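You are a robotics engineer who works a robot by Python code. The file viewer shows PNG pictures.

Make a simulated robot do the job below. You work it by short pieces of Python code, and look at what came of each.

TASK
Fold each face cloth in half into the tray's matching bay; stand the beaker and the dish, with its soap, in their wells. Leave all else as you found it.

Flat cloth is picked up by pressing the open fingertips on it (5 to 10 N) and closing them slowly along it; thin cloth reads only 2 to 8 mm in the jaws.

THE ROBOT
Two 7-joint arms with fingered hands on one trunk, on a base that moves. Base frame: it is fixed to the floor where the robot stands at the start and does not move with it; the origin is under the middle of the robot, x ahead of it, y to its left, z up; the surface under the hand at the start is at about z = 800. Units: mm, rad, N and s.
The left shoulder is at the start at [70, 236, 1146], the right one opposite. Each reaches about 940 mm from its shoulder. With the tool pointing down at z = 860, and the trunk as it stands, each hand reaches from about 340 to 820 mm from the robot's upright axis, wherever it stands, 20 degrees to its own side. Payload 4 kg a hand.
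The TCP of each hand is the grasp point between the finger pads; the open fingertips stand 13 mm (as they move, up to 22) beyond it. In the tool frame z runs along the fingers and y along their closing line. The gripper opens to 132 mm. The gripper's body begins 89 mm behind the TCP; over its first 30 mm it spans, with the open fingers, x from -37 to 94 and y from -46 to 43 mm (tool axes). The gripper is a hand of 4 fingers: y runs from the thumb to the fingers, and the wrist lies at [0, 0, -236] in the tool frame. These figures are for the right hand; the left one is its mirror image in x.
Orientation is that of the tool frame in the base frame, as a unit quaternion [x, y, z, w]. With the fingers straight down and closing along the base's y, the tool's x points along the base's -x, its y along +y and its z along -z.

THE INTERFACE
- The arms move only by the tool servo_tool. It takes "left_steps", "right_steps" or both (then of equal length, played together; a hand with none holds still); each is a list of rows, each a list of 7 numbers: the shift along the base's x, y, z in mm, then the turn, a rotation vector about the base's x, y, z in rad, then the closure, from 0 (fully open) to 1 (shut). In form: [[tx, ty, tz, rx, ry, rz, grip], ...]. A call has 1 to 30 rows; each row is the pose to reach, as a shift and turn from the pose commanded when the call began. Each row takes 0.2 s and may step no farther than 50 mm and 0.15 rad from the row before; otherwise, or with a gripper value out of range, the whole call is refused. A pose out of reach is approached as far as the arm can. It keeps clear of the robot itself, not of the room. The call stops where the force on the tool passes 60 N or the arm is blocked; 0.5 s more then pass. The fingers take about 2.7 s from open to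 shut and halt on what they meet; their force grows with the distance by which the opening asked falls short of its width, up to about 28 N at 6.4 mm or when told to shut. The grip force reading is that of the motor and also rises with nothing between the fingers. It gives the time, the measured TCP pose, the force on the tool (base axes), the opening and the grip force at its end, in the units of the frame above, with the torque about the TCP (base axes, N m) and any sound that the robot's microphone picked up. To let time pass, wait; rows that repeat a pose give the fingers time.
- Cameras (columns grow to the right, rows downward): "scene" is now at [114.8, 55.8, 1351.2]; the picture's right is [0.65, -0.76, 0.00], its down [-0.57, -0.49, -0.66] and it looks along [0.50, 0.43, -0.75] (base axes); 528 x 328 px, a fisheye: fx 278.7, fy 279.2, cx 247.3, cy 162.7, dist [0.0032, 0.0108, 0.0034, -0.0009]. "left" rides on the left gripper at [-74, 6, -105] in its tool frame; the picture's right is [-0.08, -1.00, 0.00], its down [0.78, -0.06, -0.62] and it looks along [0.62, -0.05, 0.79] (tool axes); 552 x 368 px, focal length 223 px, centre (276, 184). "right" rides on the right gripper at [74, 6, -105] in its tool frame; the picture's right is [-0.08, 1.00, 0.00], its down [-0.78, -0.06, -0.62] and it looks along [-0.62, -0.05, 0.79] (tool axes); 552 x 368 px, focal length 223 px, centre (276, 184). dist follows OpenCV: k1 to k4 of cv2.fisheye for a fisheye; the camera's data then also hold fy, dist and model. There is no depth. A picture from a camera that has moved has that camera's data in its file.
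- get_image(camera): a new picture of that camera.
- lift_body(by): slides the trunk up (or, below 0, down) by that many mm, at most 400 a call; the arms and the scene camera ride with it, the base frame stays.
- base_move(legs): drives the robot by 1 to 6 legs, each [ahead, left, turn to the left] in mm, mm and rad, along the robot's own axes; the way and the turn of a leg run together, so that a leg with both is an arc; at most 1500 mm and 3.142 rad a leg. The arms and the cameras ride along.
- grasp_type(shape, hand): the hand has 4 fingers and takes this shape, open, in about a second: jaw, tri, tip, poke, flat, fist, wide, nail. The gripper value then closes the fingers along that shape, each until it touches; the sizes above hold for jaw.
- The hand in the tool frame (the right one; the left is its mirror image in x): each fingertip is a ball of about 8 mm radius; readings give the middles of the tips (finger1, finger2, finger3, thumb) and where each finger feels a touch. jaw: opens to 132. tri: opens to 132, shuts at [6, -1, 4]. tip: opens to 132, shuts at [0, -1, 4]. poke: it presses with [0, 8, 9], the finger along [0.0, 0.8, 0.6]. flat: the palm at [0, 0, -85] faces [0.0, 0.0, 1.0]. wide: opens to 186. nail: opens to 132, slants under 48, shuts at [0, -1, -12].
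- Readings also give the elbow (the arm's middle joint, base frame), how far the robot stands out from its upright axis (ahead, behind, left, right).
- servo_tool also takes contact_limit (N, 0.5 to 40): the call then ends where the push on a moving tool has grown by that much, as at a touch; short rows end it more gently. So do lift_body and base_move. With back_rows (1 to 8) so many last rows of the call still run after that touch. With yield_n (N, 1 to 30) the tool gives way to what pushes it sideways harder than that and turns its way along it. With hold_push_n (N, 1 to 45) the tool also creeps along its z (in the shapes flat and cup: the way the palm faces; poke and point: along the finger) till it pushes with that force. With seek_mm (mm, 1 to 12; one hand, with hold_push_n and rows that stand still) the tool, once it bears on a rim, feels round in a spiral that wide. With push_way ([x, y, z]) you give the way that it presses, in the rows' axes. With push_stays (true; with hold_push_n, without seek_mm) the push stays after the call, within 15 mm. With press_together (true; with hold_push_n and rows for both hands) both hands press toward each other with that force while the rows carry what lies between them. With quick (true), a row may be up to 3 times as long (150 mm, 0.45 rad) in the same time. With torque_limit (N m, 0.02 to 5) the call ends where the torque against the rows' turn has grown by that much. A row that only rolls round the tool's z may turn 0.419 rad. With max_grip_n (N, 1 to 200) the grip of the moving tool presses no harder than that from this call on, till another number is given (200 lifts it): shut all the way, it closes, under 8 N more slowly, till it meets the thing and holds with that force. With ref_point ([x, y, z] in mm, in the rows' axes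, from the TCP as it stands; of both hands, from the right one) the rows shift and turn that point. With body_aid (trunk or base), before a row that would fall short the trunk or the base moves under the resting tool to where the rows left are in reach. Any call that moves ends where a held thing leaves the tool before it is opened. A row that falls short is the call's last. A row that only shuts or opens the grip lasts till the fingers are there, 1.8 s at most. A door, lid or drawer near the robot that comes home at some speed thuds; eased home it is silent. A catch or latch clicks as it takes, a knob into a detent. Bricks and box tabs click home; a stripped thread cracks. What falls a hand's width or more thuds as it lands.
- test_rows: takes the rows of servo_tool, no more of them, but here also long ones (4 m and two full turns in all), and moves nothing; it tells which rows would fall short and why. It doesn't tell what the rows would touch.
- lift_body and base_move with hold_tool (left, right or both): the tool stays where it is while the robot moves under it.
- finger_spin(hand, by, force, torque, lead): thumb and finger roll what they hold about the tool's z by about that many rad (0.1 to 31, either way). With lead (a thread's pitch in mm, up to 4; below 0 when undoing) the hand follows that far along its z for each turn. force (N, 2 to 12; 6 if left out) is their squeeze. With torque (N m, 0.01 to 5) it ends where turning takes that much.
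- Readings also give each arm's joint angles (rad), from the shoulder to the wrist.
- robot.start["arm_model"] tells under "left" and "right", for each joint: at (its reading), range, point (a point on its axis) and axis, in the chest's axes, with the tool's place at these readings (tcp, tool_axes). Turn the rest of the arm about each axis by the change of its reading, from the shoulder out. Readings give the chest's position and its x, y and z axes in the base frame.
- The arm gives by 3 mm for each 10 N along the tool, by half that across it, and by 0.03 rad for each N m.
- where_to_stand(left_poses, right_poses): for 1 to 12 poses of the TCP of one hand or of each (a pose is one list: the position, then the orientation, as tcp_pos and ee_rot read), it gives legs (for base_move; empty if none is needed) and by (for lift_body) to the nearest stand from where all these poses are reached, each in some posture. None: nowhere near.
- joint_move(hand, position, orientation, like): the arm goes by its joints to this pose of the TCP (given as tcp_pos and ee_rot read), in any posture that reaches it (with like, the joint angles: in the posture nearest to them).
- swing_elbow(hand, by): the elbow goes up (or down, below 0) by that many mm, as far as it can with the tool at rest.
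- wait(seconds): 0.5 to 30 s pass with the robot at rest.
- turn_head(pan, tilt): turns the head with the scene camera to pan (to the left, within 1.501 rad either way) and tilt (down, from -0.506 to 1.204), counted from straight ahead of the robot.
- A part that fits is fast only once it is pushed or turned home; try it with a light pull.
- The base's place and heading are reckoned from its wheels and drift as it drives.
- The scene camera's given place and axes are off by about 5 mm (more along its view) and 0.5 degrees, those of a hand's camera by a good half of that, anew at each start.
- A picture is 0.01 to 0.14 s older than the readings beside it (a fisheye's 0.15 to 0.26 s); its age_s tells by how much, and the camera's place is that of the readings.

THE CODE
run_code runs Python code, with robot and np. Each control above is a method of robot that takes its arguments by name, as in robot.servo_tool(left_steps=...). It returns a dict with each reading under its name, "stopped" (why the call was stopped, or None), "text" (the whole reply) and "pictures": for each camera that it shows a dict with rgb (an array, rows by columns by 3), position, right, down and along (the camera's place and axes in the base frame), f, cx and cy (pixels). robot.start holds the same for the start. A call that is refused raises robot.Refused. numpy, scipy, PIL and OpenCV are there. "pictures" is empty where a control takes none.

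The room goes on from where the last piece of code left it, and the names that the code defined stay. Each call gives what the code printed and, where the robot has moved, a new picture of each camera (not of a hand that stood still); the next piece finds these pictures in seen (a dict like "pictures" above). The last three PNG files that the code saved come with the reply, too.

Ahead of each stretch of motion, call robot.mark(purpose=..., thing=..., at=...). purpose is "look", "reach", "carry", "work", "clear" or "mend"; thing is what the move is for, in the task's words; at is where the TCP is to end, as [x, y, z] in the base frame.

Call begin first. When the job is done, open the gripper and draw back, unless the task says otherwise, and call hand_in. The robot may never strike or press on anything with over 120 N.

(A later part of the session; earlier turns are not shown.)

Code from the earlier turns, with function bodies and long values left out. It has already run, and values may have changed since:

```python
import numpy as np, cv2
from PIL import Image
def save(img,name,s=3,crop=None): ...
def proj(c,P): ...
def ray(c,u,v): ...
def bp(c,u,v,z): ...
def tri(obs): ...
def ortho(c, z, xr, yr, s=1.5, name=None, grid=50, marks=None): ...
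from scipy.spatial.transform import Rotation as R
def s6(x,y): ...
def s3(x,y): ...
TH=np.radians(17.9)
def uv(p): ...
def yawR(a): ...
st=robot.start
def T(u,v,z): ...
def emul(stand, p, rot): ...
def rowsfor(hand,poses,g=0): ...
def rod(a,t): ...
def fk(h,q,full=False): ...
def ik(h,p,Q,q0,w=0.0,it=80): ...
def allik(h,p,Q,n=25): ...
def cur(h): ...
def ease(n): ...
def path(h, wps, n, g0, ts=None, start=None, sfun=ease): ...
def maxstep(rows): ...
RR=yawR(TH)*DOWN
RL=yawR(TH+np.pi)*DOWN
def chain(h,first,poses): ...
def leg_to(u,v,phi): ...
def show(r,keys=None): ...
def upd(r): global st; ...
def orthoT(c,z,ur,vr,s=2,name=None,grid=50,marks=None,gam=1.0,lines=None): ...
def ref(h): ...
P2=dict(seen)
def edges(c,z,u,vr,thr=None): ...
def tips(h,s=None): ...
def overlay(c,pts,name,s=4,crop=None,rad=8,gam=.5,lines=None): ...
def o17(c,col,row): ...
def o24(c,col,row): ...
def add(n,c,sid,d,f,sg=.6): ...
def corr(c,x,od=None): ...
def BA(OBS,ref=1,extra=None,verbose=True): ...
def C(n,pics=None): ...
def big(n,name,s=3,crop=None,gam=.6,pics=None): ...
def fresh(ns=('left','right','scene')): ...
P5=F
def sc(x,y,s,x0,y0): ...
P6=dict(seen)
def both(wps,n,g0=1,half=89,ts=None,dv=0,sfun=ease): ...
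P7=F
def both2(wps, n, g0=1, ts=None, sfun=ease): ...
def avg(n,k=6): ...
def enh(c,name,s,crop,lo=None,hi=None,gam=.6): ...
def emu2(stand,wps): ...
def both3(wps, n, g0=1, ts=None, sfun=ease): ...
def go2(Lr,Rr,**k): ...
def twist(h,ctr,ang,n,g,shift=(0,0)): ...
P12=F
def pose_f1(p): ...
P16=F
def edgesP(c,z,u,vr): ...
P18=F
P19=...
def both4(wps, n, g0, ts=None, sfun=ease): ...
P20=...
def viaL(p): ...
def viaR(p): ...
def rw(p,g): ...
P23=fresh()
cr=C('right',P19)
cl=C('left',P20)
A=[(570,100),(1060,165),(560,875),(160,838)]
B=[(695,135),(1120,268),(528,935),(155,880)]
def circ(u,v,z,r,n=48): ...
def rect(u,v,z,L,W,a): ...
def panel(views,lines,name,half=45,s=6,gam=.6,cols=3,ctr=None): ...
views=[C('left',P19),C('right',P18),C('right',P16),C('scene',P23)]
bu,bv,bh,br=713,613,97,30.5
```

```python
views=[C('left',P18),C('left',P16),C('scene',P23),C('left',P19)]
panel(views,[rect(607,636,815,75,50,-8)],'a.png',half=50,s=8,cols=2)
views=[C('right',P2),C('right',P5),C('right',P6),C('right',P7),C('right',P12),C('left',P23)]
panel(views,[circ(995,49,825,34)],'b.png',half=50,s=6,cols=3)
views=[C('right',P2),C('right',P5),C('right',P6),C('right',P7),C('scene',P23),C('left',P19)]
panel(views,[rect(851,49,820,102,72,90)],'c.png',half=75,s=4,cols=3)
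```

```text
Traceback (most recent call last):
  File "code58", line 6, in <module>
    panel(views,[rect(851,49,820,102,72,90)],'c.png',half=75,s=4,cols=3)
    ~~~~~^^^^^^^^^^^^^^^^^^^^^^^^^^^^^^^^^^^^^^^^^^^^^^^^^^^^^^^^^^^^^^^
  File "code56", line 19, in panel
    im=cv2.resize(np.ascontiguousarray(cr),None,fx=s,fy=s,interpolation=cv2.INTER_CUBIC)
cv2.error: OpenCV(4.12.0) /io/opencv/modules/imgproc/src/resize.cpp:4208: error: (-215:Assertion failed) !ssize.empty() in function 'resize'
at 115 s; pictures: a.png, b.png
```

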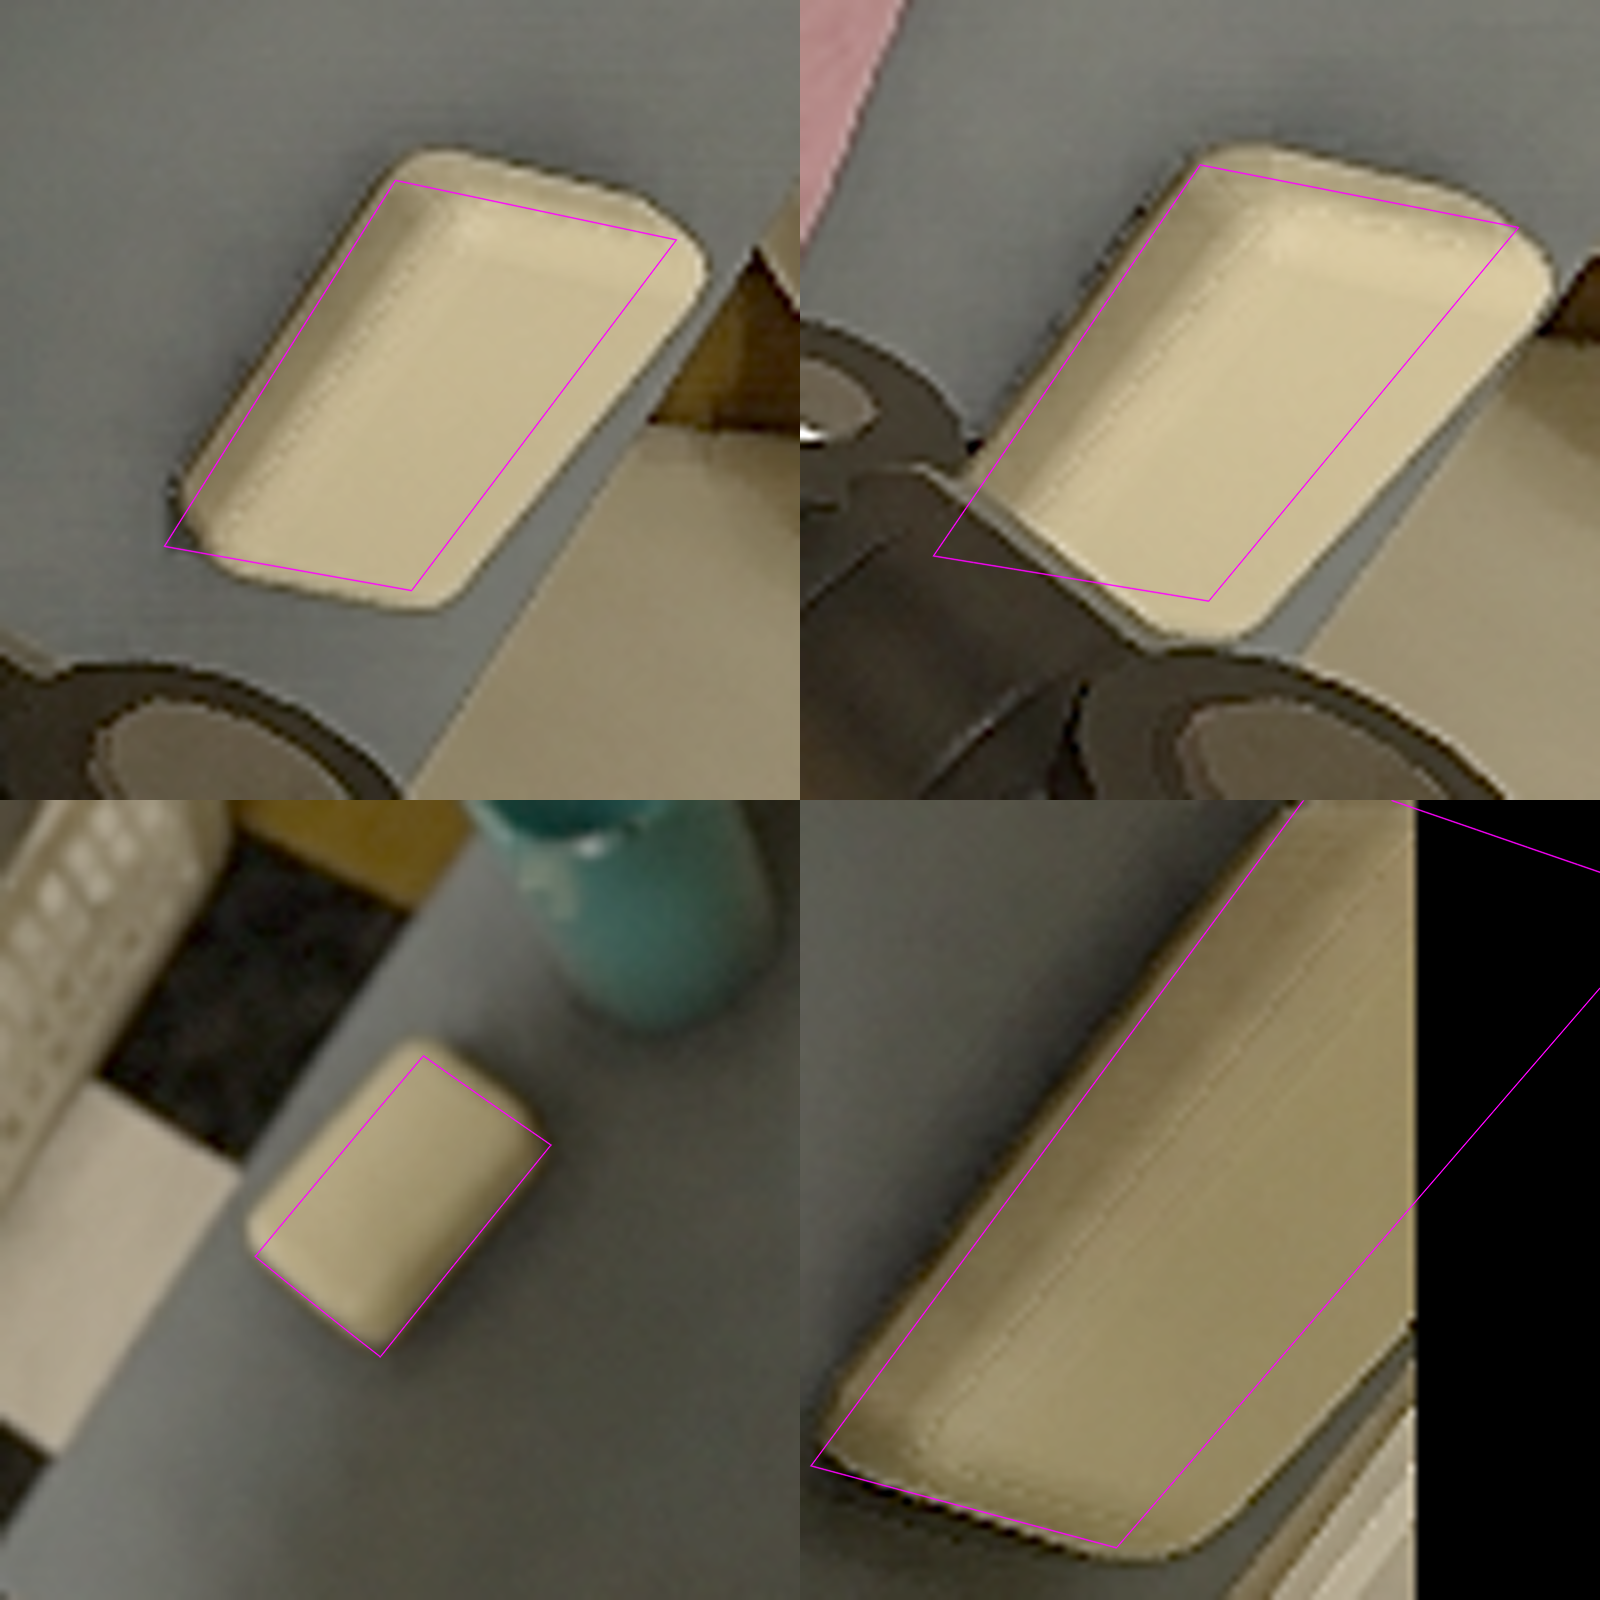

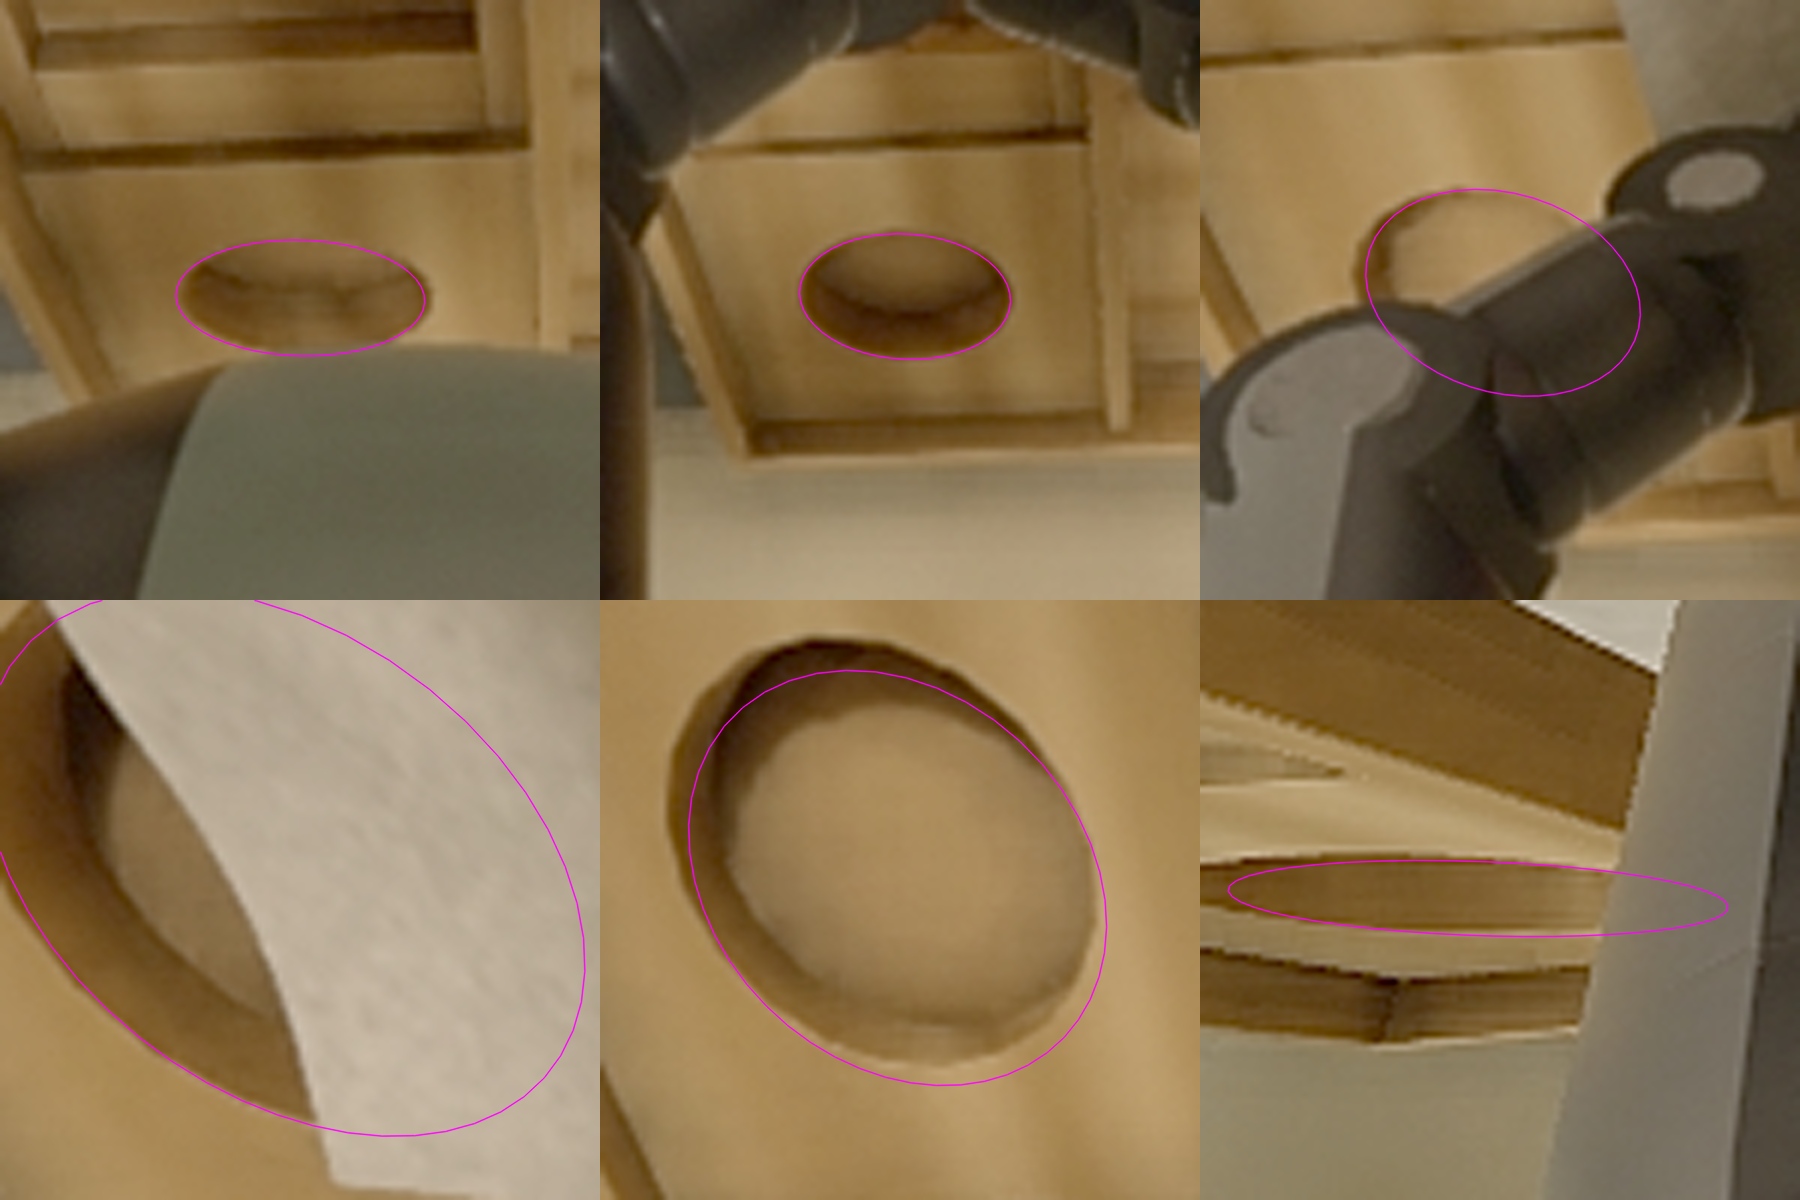

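```python
views=[C('right',P2),C('right',P5),C('right',P6),C('scene',P23),C('left',P19),C('right',P19)]
panel(views,[rect(850,47,820,104,74,90)],'c.png',half=75,s=4,cols=3)
print(st['stands out'],st['robot x, y, heading'],st["right joints allow a turn about the tool's z of"])
def Ry(a): return yawR(np.radians(a))*RR
chain=[(T(714,613,960),Ry(0)),(T(714,613,870),Ry(0)),(T(714,613,950),Ry(0)),(T(850,330,950),Ry(0)),(T(991,46,950),Ry(0)),(T(991,46,876),Ry(0)),(T(991,46,950),Ry(0)),
 (T(800,350,950),Ry(-4)),(T(607,638,900),Ry(-8)),(T(607,638,822),Ry(-8)),(T(607,638,880),Ry(-8)),(T(839,600,880),Ry(-9)),(T(839,600,824),Ry(-9)),(T(839,600,890),Ry(-9)),(T(845,330,890),Ry(-50)),(T(851,47,890),Ry(-90)),(T(851,47,832),Ry(-90)),(T(851,47,950),Ry(-90))]
for stand in ((362,272,34),(362,272,38),(335,290,36),(320,290,38)):
    s_=(stand[0],stand[1],np.radians(stand[2]))
    poses=[(T(1021,297,900),cur('right')[1])]+[emul(s_,p,r) for p,r in chain]
    Lp=[(T(839,284,900),cur('left')[1])]+[(T(510,785,1000),yawR(np.radians(22))*RL)]*len(chain)
    t=robot.test_rows(right_steps=rowsfor('right',poses[:10],.3))['text']
    print(stand,t[:600])
```

```text
[672.0, 288.0, 308.0, 530.0] [261.7, 369.8, 0.694] [1.92, -4.363]
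(362, 272, 34) right hand would fall short: row 2, 3, 4, 5, 6, 7, 8, 9, 10 (row 2: the arm would meet the other arm; short by 58.0 mm and 0.07 rad; no clear posture reaches the last pose from here; it does with the base 71.0 mm ahead and 71.0 to the left and the trunk moved by 300.0; with body_aid the robot looks for a place from which the rows are in reach)
right fingertips at the last pose, as now bent (base frame): [[446.0, 793.0, 895.0], [469.0, 792.0, 895.0], [492.0, 792.0, 895.0], [466.0, 722.0, 897.0]]
(362, 272, 38) right hand would fall short: row 2, 3, 4, 5, 6, 7, 8, 9, 10 (row 2: the arm would meet the other arm; short by 30.0 mm and 0.035 rad; the last pose is in reach with the trunk moved by -450.0 mm; with body_aid the robot looks for a place from which the rows are in reach)
right fingertips at the last pose, as now bent (base frame): [[475.0, 779.0, 895.0], [498.0, 777.0, 895.0], [521.0, 774.0, 895.0], [490.0, 707.0, 897.0]]
(335, 290, 36) right hand would fall short: row 2, 3, 4, 6, 7, 8, 9, 10 (row 2: the arm would meet the other arm; short by 16.0 mm and 0.017 rad; the last pose is in reach with the trunk moved by -450.0 mm; with body_aid the robot looks for a place from which the rows are in reach)
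right fingertips at the last pose, as now bent (base frame): [[489.0, 770.0, 895.0], [512.0, 769.0, 895.0], [535.0, 767.0, 895.0], [507.0, 699.0, 897.0]]
(320, 290, 38) right hand would fall short: row 6, 7, 8, 9, 10 (row 6: joint 3, 5 at its end (1 is at the shoulder); short by 196.0 mm and 0.0 rad; the last pose is in reach with the trunk moved by -450.0 mm; with body_aid the robot looks for a place from which the rows are in reach)
right fingertips at the last pose, as now bent (base frame): [[518.0, 763.0, 895.0], [541.0, 760.0, 895.0], [563.0, 758.0, 895.0], [533.0, 691.0, 897.0]]
at 115 s; pictures: scene, c.png
```

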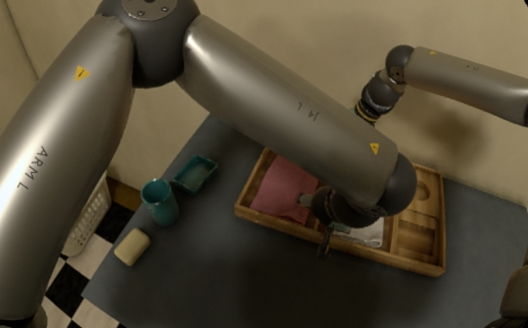

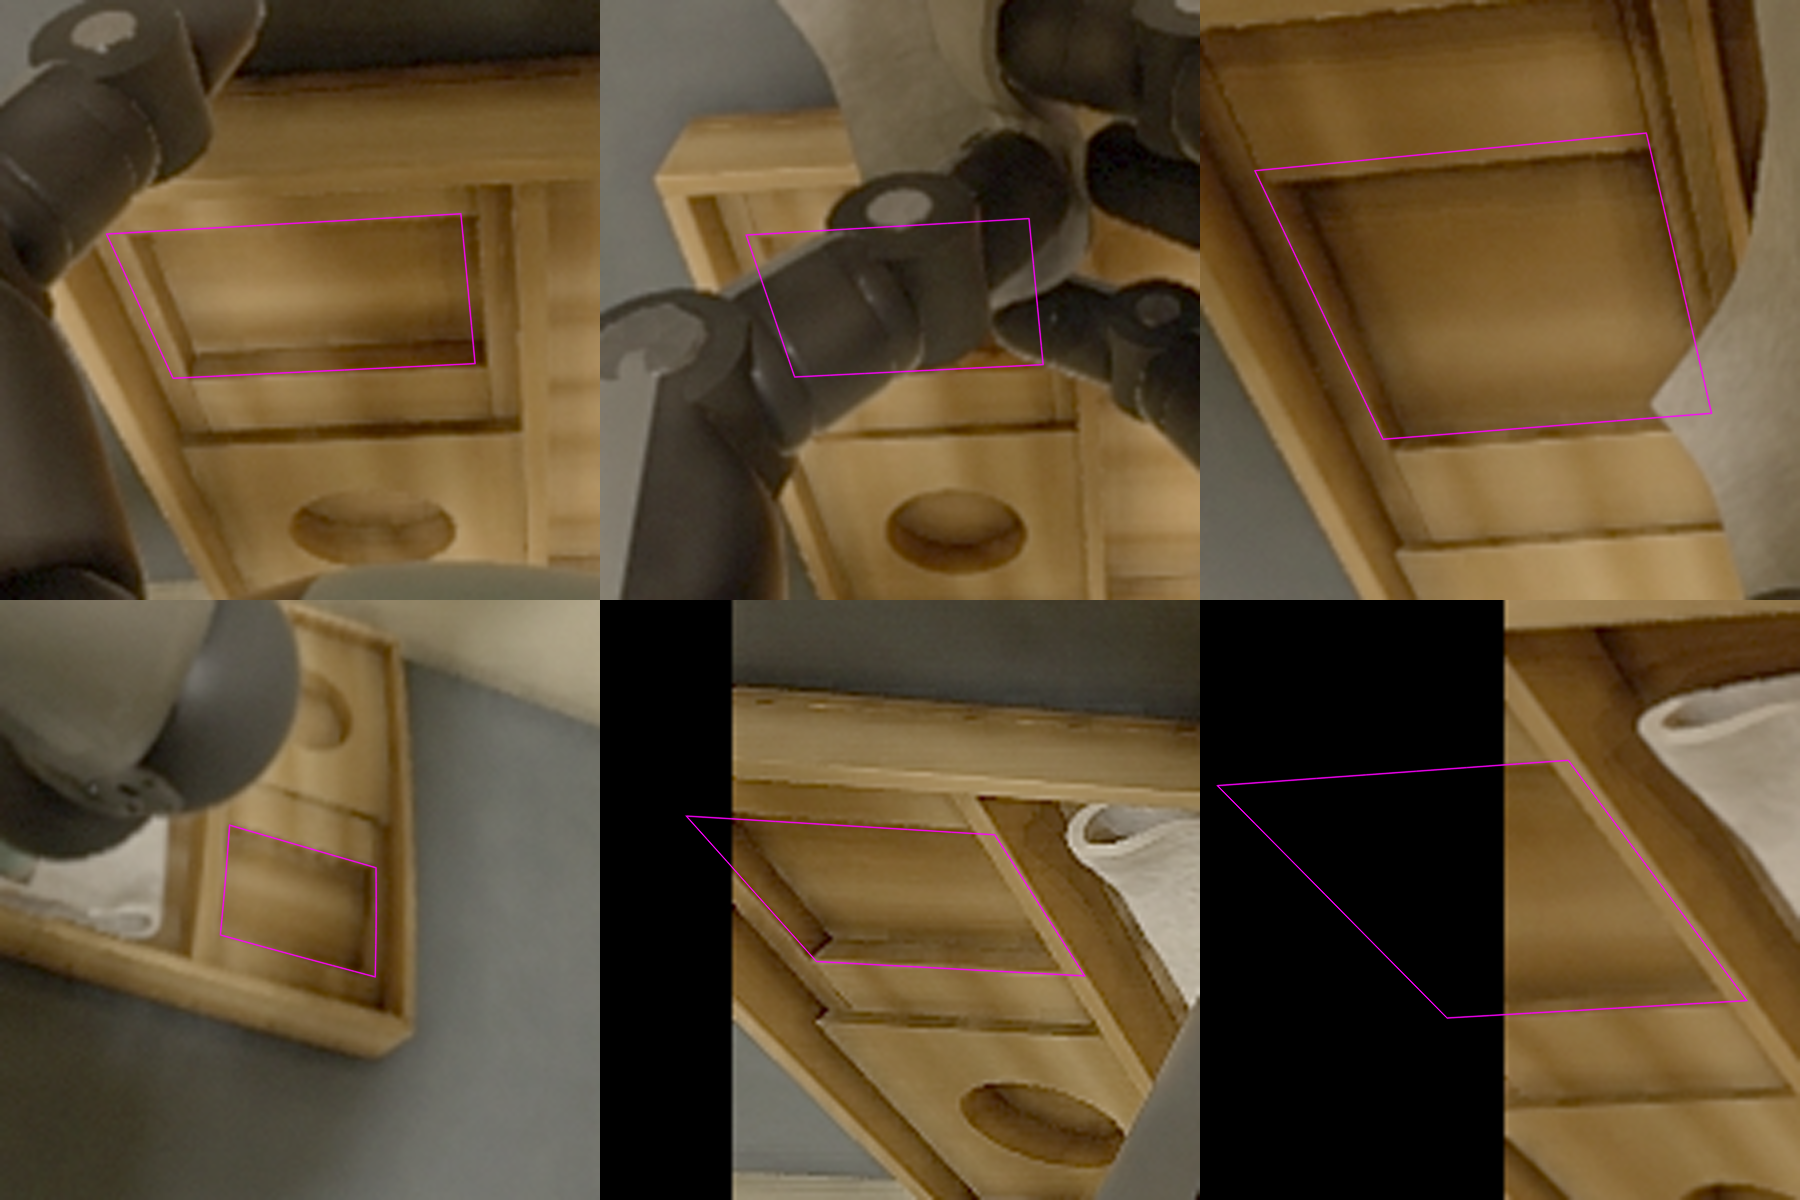

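```python
def RF(x,y,z):
    a,b,h=st['robot x, y, heading']; return yawR(h).apply([x,y,0])+[a,b,z]
Lpark=(RF(400,430,960),yawR(np.radians(22))*RL)
def tst(stand,ch,pre=None):
    s_=(stand[0],stand[1],np.radians(stand[2]))
    poses=[(T(1021,297,900),cur('right')[1]),(RF(600,-150,950),Ry(10))]+[emul(s_,p,r) for p,r in ch]
    Lp=[(T(839,284,900),cur('left')[1])]+[Lpark]*(len(poses)-1)
    t=robot.test_rows(left_steps=rowsfor('left',Lp,.3),right_steps=rowsfor('right',poses,.3))['text']
    return ' | '.join(l for l in t.split('\n') if 'fingertips' not in l)[:420]
for stand in ((362,272,34),(362,272,38),(335,290,36),(320,290,38),(340,310,30),(320,330,28)):
    print(stand,'A',tst(stand,chain[:10]))
    print(stand,'B',tst(stand,chain[8:]))
```

```text
(362, 272, 34) A left hand would fall short: row 2, 3, 4, 5, 6, 7, 8, 9, 10, 11, 12 (row 2: joint 3, 5 at its end (1 is at the shoulder); short by 39.0 mm and 0.035 rad; another posture of the arm reaches the last pose; with body_aid the robot looks for a place from which the rows are in reach) | right hand would fall short: row 7, 8, 9, 10 (row 7: joint 3, 5 at its end (1 is at the shoulder); short by 133.0 mm and 0.0 rad; no clear 
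(362, 272, 34) B left hand would fall short: row 2, 3, 4, 5, 6, 7, 8, 9, 10, 11, 12 (row 2: joint 3, 5 at its end (1 is at the shoulder); short by 39.0 mm and 0.035 rad; another posture of the arm reaches the last pose; with body_aid the robot looks for a place from which the rows are in reach) | right hand would fall short: row 10, 11, 12 (row 10: joint 3, 5 at its end (1 is at the shoulder); short by 110.0 mm and 0.262 rad; another
(362, 272, 38) A left hand would fall short: row 2, 3, 4, 5, 6, 7, 8, 9, 10, 11, 12 (row 2: joint 3, 5 at its end (1 is at the shoulder); short by 39.0 mm and 0.035 rad; another posture of the arm reaches the last pose; with body_aid the robot looks for a place from which the rows are in reach) | right hand would fall short: row 7, 8, 9, 10 (row 7: joint 3, 5 at its end (1 is at the shoulder); short by 180.0 mm and 0.0 rad; the last 
(362, 272, 38) B left hand would fall short: row 2, 3, 4, 5, 6, 7, 8, 9, 10, 11, 12 (row 2: joint 3, 5 at its end (1 is at the shoulder); short by 39.0 mm and 0.035 rad; another posture of the arm reaches the last pose; with body_aid the robot looks for a place from which the rows are in reach) | right hand would fall short: row 10, 11, 12 (row 10: joint 3, 5 at its end (1 is at the shoulder); short by 147.0 mm and 0.367 rad; another
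(335, 290, 36) A left hand would fall short: row 2, 3, 4, 5, 6, 7, 8, 9, 10, 11, 12 (row 2: joint 3, 5 at its end (1 is at the shoulder); short by 39.0 mm and 0.035 rad; another posture of the arm reaches the last pose; with body_aid the robot looks for a place from which the rows are in reach) | right hand would fall short: row 7, 8, 9, 10 (row 7: joint 3, 5 at its end (1 is at the shoulder); short by 174.0 mm and 0.0 rad; the last 
(335, 290, 36) B left hand would fall short: row 2, 3, 4, 5, 6, 7, 8, 9, 10, 11, 12 (row 2: joint 3, 5 at its end (1 is at the shoulder); short by 39.0 mm and 0.035 rad; another posture of the arm reaches the last pose; with body_aid the robot looks for a place from which the rows are in reach) | right hand would fall short: row 10, 11, 12 (row 10: joint 3, 5 at its end (1 is at the shoulder); short by 146.0 mm and 0.349 rad; another
(320, 290, 38) A left hand would fall short: row 2, 3, 4, 5, 6, 7, 8, 9, 10, 11, 12 (row 2: joint 3, 5 at its end (1 is at the shoulder); short by 39.0 mm and 0.035 rad; another posture of the arm reaches the last pose; with body_aid the robot looks for a place from which the rows are in reach) | right hand would fall short: row 7, 8, 9, 10 (row 7: joint 3, 5 at its end (1 is at the shoulder); short by 194.0 mm and 0.0 rad; the last 
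(320, 290, 38) B left hand would fall short: row 2, 3, 4, 5, 6, 7, 8, 9, 10, 11, 12 (row 2: joint 3, 5 at its end (1 is at the shoulder); short by 39.0 mm and 0.035 rad; another posture of the arm reaches the last pose; with body_aid the robot looks for a place from which the rows are in reach) | right hand would fall short: row 10, 11, 12 (row 10: joint 3, 5 at its end (1 is at the shoulder); short by 161.0 mm and 0.401 rad; another
(340, 310, 30) A left hand would fall short: row 2, 3, 4, 5, 6, 7, 8, 9, 10, 11, 12 (row 2: joint 3, 5 at its end (1 is at the shoulder); short by 39.0 mm and 0.035 rad; another posture of the arm reaches the last pose; with body_aid the robot looks for a place from which the rows are in reach) | right hand would fall short: row 7, 8, 9, 10 (row 7: joint 3, 5 at its end (1 is at the shoulder); short by 116.0 mm and 0.0 rad; no clear 
(340, 310, 30) B left hand would fall short: row 2, 3, 4, 5, 6, 7, 8, 9, 10, 11, 12 (row 2: joint 3, 5 at its end (1 is at the shoulder); short by 39.0 mm and 0.035 rad; another posture of the arm reaches the last pose; with body_aid the robot looks for a place from which the rows are in reach) | right hand would fall short: row 10, 11, 12 (row 10: joint 3, 5 at its end (1 is at the shoulder); short by 107.0 mm and 0.262 rad; another
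(320, 330, 28) A left hand would fall short: row 2, 3, 4, 5, 6, 7, 8, 9, 10, 11, 12 (row 2: joint 3, 5 at its end (1 is at the shoulder); short by 39.0 mm and 0.035 rad; another posture of the arm reaches the last pose; with body_aid the robot looks for a place from which the rows are in reach) | right hand would fall short: row 7, 8, 9, 10 (row 7: joint 3, 5 at its end (1 is at the shoulder); short by 94.0 mm and 0.0 rad; the last p
(320, 330, 28) B left hand would fall short: row 2, 3, 4, 5, 6, 7, 8, 9, 10, 11, 12 (row 2: joint 3, 5 at its end (1 is at the shoulder); short by 39.0 mm and 0.035 rad; another posture of the arm reaches the last pose; with body_aid the robot looks for a place from which the rows are in reach) | right hand would fall short: row 10, 11, 12 (row 10: joint 3, 5 at its end (1 is at the shoulder); short by 101.0 mm and 0.244 rad; another
at 115 s; pictures: scene
```

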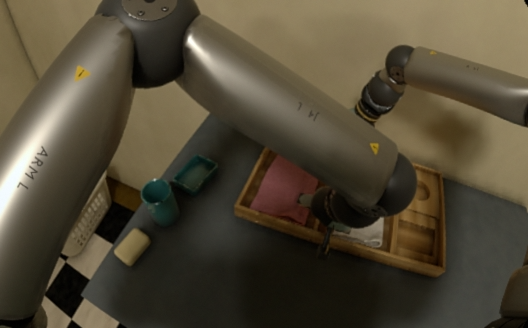

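```python
am=robot.start['arm_model']
import json
print(json.dumps(am['right'])[:2500])
print(st['right_joint angles'],st['left_joint angles'],st['right_elbow'],st['left_elbow'],st['chest position'],st['chest axes'],st['trunk travel left (down, up)'])
```

```text
{"at": [2.08462, -0.06685, -1.71461, 1.44426, -1.45979, 0.52953, 1.50395], "range": [[-1.15192, 2.96706], [-0.40143, 2.56563], [-2.56563, 2.56563], [0.03491, 2.51327], [-1.46608, 1.46608], [-2.00713, 2.00713], [-3.00197, 3.00197]], "point": [[67.1, -165.3, 0.0], [67.1, -238.6, -0.2], [157.5, -231.8, 51.2], [368.9, -184.8, 166.1], [430.2, 90.2, 156.5], [470.1, 87.8, 89.0], [470.3, 88.0, 34.0]], "axis": [[0.0, -1.0, -0.0027], [0.4937, 0.0023, -0.8696], [0.8677, 0.0655, 0.4928], [-0.4969, 0.1406, 0.8563], [0.8591, -0.0596, 0.5083], [0.0668, 0.9978, 0.0042], [0.004, 0.0039, -1.0]], "slides": [false, false, false, false, false, false, false], "tcp": [471.0, 88.7, -147.4], "tool_axes": [[-1.0, 0.0, -0.004], [0.0, 1.0, 0.0039], [0.004, 0.0039, -1.0]]}
[1.878, 0.719, -2.108, 1.541, -0.942, 0.344, 1.274] [1.984, -0.358, -1.958, 1.749, -1.176, -0.161, 1.695] [808.4, 245.2, 1213.6] [485.5, 666.3, 1262.1] [265.4, 370.1, 1146.9] [[0.7693, 0.6388, -0.0034], [-0.6388, 0.7694, 0.0016], [0.0037, 0.0009, 1.0]] [-627.0, 313.0]
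at 115 s; pictures: none, as the robot has not moved
```

```python
q0=np.array(st['right_joint angles'])
RRb=yawR(-TH)*RR  # in robot axes
def reachmap(z,chest=1147,tilt=0):
    xs=range(250,801,50); ys=range(300,-701,-50)
    print('z',z,'chest',chest,'tilt',tilt); print('     '+' '.join('%4d'%y for y in ys))
    for x in xs:
        out=[]
        for y in ys:
            az=np.arctan2(y+236,x-67)
            Q=(yawR(az*0.5)*R.from_rotvec([0,-np.radians(tilt),0])*RRb).as_matrix()
            q,e,a=ik('right',np.array([x-3.7,y,z-chest]),Q,q0,w=0.002,it=40)
            out.append('   .' if e<2 and a<.02 else '%4d'%min(999,e+a*300))
        print('%4d '%x+' '.join(out))
reachmap(880); reachmap(950); reachmap(880,1047)
```

```text
z 880 chest 1147 tilt 0
      300  250  200  150  100   50    0  -50 -100 -150 -200 -250 -300 -350 -400 -450 -500 -550 -600 -650 -700
 250  114   67   21    .    .    .    .   19   55   85  103  107   96   80   98  137    .    .    .    .    .
 300  101   53    6    .    .    .    .    .   10   34   49   52   44   26   58   95  119    .    .    .    .
 350   95   46    .    .    .    .    .    .    .    .    .    .    .    .   20   53   74   85   87   79   63
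 400   95   46    .    .    .    .    .    .    .    .    .    .    .    .    .   10   30   40   43   37   25
 450  101   52    5    .    .    .    .    .    .    .    .    .    .    .    .    .    .    .    .    .    .
 500  113   66   20    .    .    .    .    .    .    .    .    .    .    .    .    .    .    .    .    .    .
 550  130   85   42    .    .    .    .    .    .    .    .    .    .    .    .    .    .    .    .    .   18
 600  152  110   69   30    .    .    .    .    .    .    .    .    .    .    .    .    .    .    .   22   52
 650  178  137   98   60   23    .    .    .    .    .    .    .    .    .    .    .    .    9   33   59   88
 700  207  167  128   91   56   31   13    .    .    .    .    .    .    .    .   13   30   50   73   98  125
 750  238  199  160  125   96   75   59   45   35   28   24   24   27   34   44   57   73   92  114  138  165
 800  272  233  196  165  140  121  105   92   82   75   72   71   75   81   90  102  118  136  157  180  206
z 950 chest 1147 tilt 0
      300  250  200  150  100   50    0  -50 -100 -150 -200 -250 -300 -350 -400 -450 -500 -550 -600 -650 -700
 250   98   50    .    .    .    .    .   17   54   83  102  106   95   89  116  159  208    .    .    .    .
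 300   91   42    .    .    .    .    .    .    9   33   48   51   42   33   77  126  154  169  173  165  146
 350   89   40    .    .    .    .    .    .    .    .    .    .    .    .   45   83  107  126  132  128  117
 400   92   43    .    .    .    .    .    .    .    .    .    .    .    .    8   40   68   87   95   94   85
 450  100   53    6    .    .    .    .    .    .    .    .    .    .    .    .    4   30   47   56   56   51
 500  113   68   23    .    .    .    .    .    .    .    .    .    .    .    .    .    .    6   16   21   26
 550  132   88   46    6    .    .    .    .    .    .    .    .    .    .    .    .    .    .    .   12   34
 600  154  112   72   33    .    .    .    .    .    .    .    .    .    .    .    .    .    .   11   35   65
 650  180  139   99   61   25    .    .    .    .    .    .    .    .    .    .    .    .   21   45   71  100
 700  208  168  129   91   59   37   21    8    .    .    .    .    .    .   11   25   42   62   84  109  136
 750  238  198  160  126   99   80   65   52   43   37   34   35   38   45   55   68   84  103  124  148  174
 800  271  232  197  167  143  125  110   98   89   83   80   80   84   90  100  112  127  145  166  189  214
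z 880 chest 1047 tilt 0
      300  250  200  150  100   50    0  -50 -100 -150 -200 -250 -300 -350 -400 -450 -500 -550 -600 -650 -700
 250   89   40    .    .    .    .    .   11   47   76   93   97   87   85  116  162  213  230  237    .    .
 300   86   37    .    .    .    .    .    .    .   26   40   44   35   32   81  135  172  184  193  187  172
 350   86   37    .    .    .    .    .    .    .    .    .    .    .    .   52   93  117  146  157  155  144
 400   91   42    .    .    .    .    .    .    .    .    .    .    .    .   18   54   87  110  120  120  112
 450  100   53    7    .    .    .    .    .    .    .    .    .    .    .    .   21   50   70   81   82   78
 500  115   69   26    .    .    .    .    .    .    .    .    .    .    .    .    .   10   30   42   47   50
 550  133   90   48    9    .    .    .    .    .    .    .    .    .    .    .    .    .    .   17   31   48
 600  156  114   74   35    .    .    .    .    .    .    .    .    .    .    .    .    .    5   24   45   72
 650  181  140  101   63   27    .    .    .    .    .    .    .    .    .    .    .   12   30   53   79  107
 700  209  169  130   93   62   41   26   14    5    .    .    .    .    8   19   32   49   69   91  116  143
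 750  239  199  161  129  103   85   70   58   49   43   41   41   45   52   62   75   91  109  131  154  180
 800  271  233  198  169  146  129  114  103   94   89   86   86   90   96  106  118  133  151  172  194  220
at 115 s; pictures: none, as the robot has not moved
```

```python
Lpark=(RF(440,400,950),yawR(np.radians(4))*RL)
chain=[(T(714,613,955),Ry(0)),(T(714,613,870),Ry(0)),(T(714,613,930),Ry(0)),(T(850,330,935),Ry(0)),(T(991,46,925),Ry(0)),(T(991,46,876),Ry(0)),(T(991,46,945),Ry(0)),
 (T(800,350,930),Ry(-4)),(T(607,638,880),Ry(-8)),(T(607,638,822),Ry(-8)),(T(607,638,870),Ry(-8)),(T(839,600,870),Ry(-9)),(T(839,600,824),Ry(-9)),(T(839,600,880),Ry(-9)),(T(845,330,885),Ry(-50)),(T(851,47,875),Ry(-90)),(T(851,47,832),Ry(-90)),(T(851,47,880),Ry(-90)),(T(830,150,920),Ry(-70))]
for stand in ((277,350,18),(265,340,18),(270,345,20),(262,335,20)):
    print(stand,'A',tst(stand,chain[:10]))
    print(stand,'B',tst(stand,chain[8:]))
```

```text
(277, 350, 18) A every row is in reach
(277, 350, 18) B every row is in reach
(265, 340, 18) A every row is in reach
(265, 340, 18) B every row is in reach
(270, 345, 20) A every row is in reach
(270, 345, 20) B every row is in reach
(262, 335, 20) A every row is in reach
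(262, 335, 20) B every row is in reach
at 115 s; pictures: scene
```

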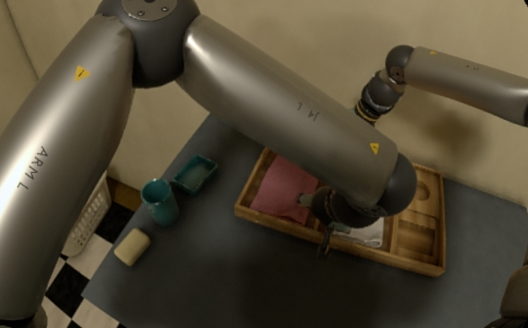

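```python
S3=(268,340,np.radians(19))
pR,rR=emul(S3,T(714,613,958),RR)
pL,rL=RF(440,400,950),yawR(np.radians(3))*RL
l0=cur('left')[1]; r0=cur('right')[1]
from scipy.spatial.transform import Slerp
def mix(a,b,t): return Slerp([0,1],R.concatenate([a,b]))(t)
n=22
Lr=path('left',[(T(839,284.7,885),l0,.66),(T(770,450,955),mix(l0,rL,.5),.6),(pL,rL,.5)],n,.66,ts=[0,.13,.42,1])
Rr=path('right',[(T(1021,297.4,882),r0,.6),(T(975,330,940),mix(r0,rR,.3),.5),(pR,rR,.25)],n,.6,ts=[0,.15,.42,1])
print(maxstep(Lr),maxstep(Rr),uv(pR),uv(pL))
print(np.round(np.array(Lr)[:8,:3]))
print(np.round(np.array(Rr)[:8,:3]))
print(robot.test_rows(left_steps=Lr,right_steps=Rr)['text'][:400])
```

```text
(np.float64(48.586152911423724), np.float64(0.06487358815827353)) (np.float64(30.041280782893224), np.float64(0.027017632313295892)) [794.5 566.4 958. ] [622.1 806.5 950. ]
[[  0.   0.   7.]
 [  0.   0.  17.]
 [  0.   0.  29.]
 [  0.   0.  42.]
 [ -2.   3.  56.]
 [-15.  18.  72.]
 [-37.  44.  89.]
 [-66.  78. 104.]]
[[ -0.  -0.   6.]
 [ -0.  -0.  15.]
 [ -0.  -0.  26.]
 [ -0.  -0.  38.]
 [ -0.  -0.  50.]
 [ -4.   1.  63.]
 [-13.   4.  77.]
 [-27.   8.  91.]]
every row is in reach
left fingertips at the last pose, as now bent (base frame): [[332.0, 923.0, 944.0], [353.0, 931.0, 944.0], [375.0, 939.0, 944.0], [331.0, 989.0, 945.0]]
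right fingertips at the last pose, as now bent (base frame): [[547.0, 807.0, 953.0], [569.0, 815.0, 953.0], [590.0, 823.0, 953.0], [594.0, 749.0, 955.0]]
at 115 s; pictures: scene
```

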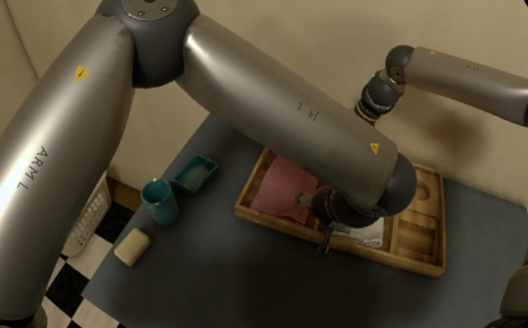

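```python
robot.mark(purpose="clear",thing="white face cloth",at=[float(x) for x in pR])
r=go2(Lr,Rr)
P24=fresh()
big('scene','s.png',3,None,0.8,P24)
orthoT(C('scene',P24),815,(750,1100),(-50,500),3,'o.png',50,gam=.7)
```

```text
[622.4 805.6 948.5] [793.9 566.  956.7]
stopped: None t 120.4
  left_contact_force [0.0, 0.2, -0.2]
  left_grip_width 65.1
  left_grasp_force 0.0
  right_contact_force [-0.1, -0.1, 0.1]
  right_grip_width 97.6
  right_grasp_force 0.0
at 120 s; pictures: scene, right, left, s.png, o.png
```

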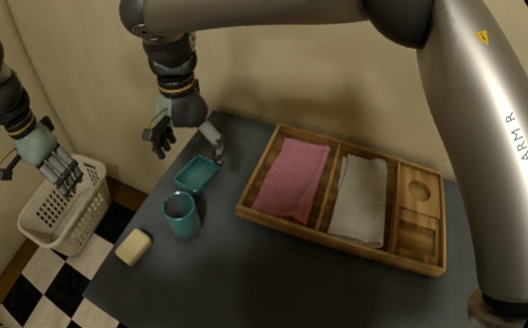

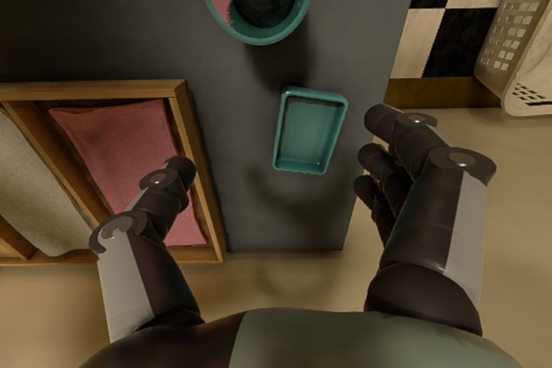

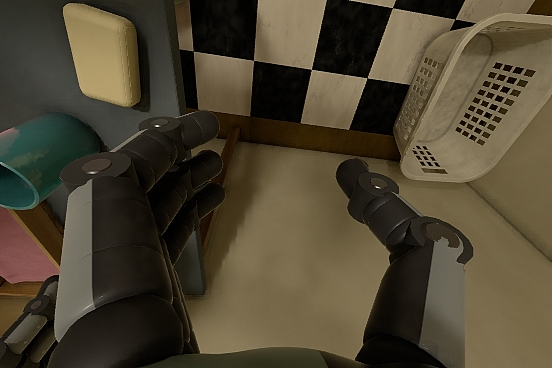

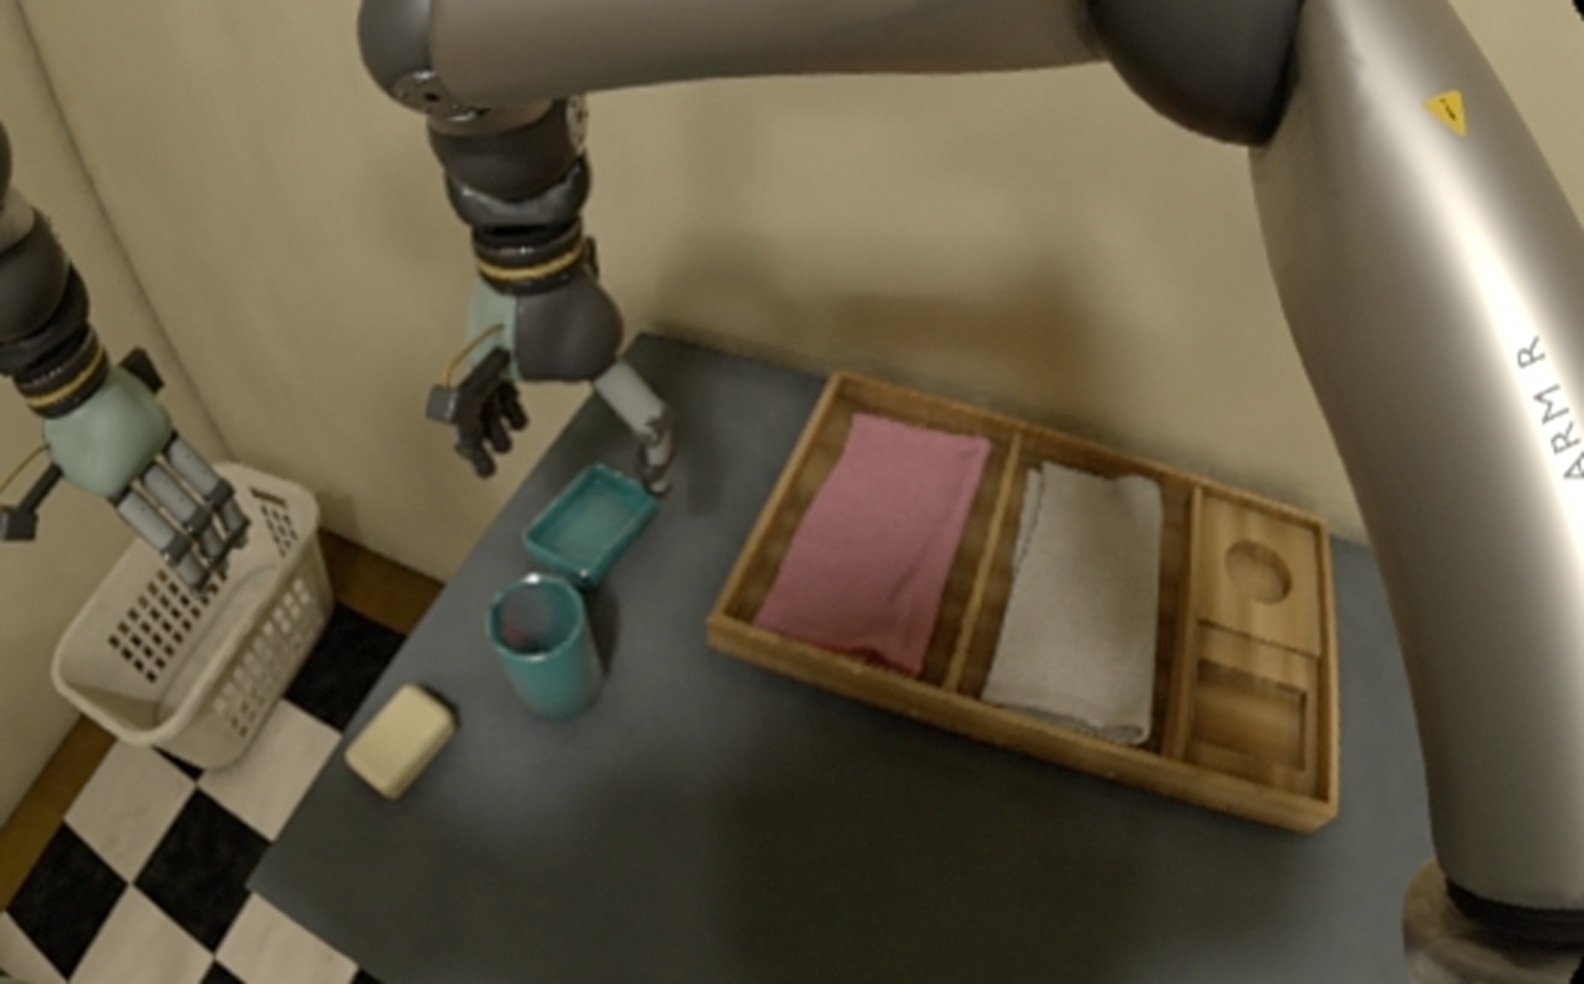

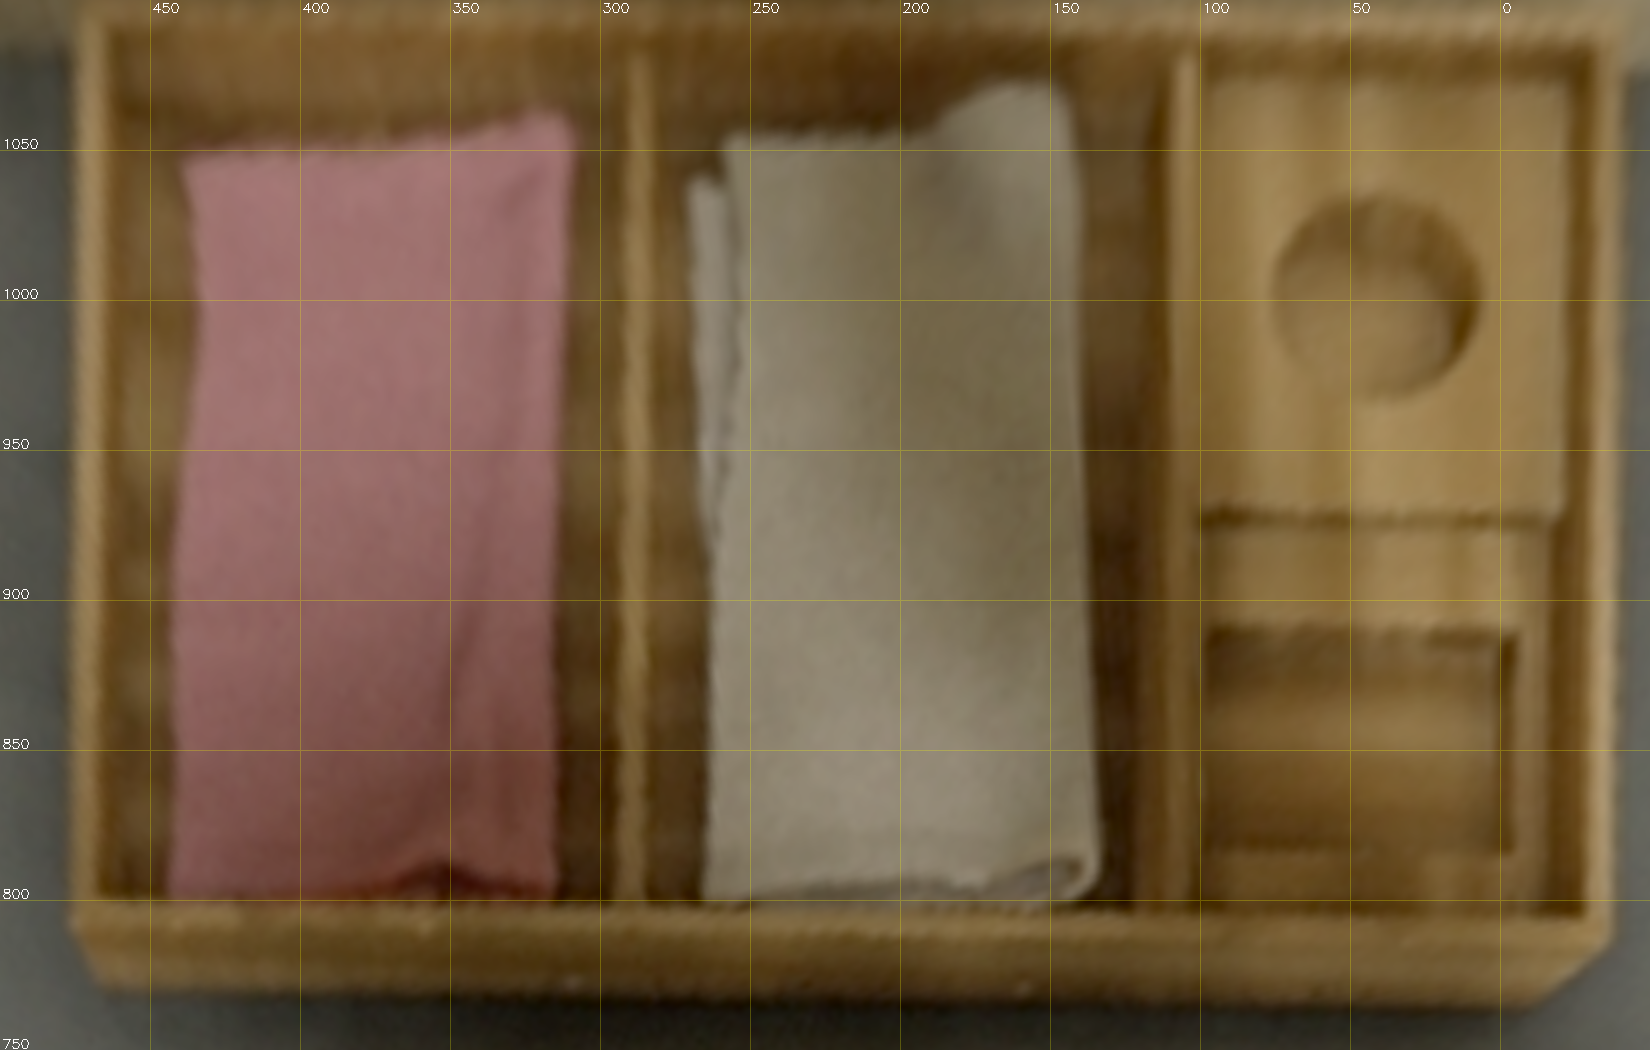

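```python
print(r['text'][:2500])
P24b=fresh()
views=[C('scene',P24b),C('right',P24b),C('left',P24b),C('scene',P24)]
bu,bv,bh,br=700,562,96.5,31.7
panel(views,[circ(bu,bv,803,br),circ(bu,bv,803+bh,br)],'b.png',half=90,s=5,cols=2)
```

```text
time_s: 120.4
left_tcp_pos: [344.7, 957.9, 948.5]
left_ee_rot: [0.984, 0.18, 0.001, 0.003]
left_contact_force: [0.0, 0.2, -0.2]
left_moment: [-0.02, 0.01, 0.01]
left_grip_width: 65.1
left_grasp_force: 0.0
left_shape: jaw
left_fingertips: [[-23.4, 39.5, 4.7], [-0.4, 39.7, 4.9], [22.8, 40.3, 4.8], [-0.2, -41.7, 3.2]]
left_joint angles: [2.545, 1.115, -2.419, 2.012, -1.466, 0.367, 0.414]
left_elbow: [56.8, 901.7, 1274.3]
right_tcp_pos: [581.5, 782.6, 956.7]
right_ee_rot: [-0.181, 0.983, 0.0, 0.0]
right_contact_force: [-0.1, -0.1, 0.1]
right_moment: [0.01, 0.0, -0.02]
right_grip_width: 97.6
right_grasp_force: 0.0
right_shape: jaw
right_fingertips: [[22.0, 57.1, 5.1], [1.1, 57.4, 6.5], [-22.2, 57.2, 6.1], [0.4, -58.2, 3.8]]
right_joint angles: [2.101, -0.178, -1.927, 1.311, -1.264, 0.616, 1.819]
right_elbow: [637.6, 489.0, 1310.6]
left joints allow a turn about the tool's z of: [3.316, -2.443]
right joints allow a turn about the tool's z of: [1.222, -2.269]
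trunk travel left (down, up): [-627.0, 313.0]
robot x, y, heading: [261.7, 369.8, 0.694]
stands out: [566.0, 288.0, 623.0, 300.0]
chest position: [262.6, 373.3, 1146.9]
chest axes: [[0.7693, 0.6388, -0.0033], [-0.6388, 0.7693, -0.002], [0.0013, 0.0036, 1.0]]
head pan, tilt: [0.0, 0.85]
at 120 s; pictures: b.png
```

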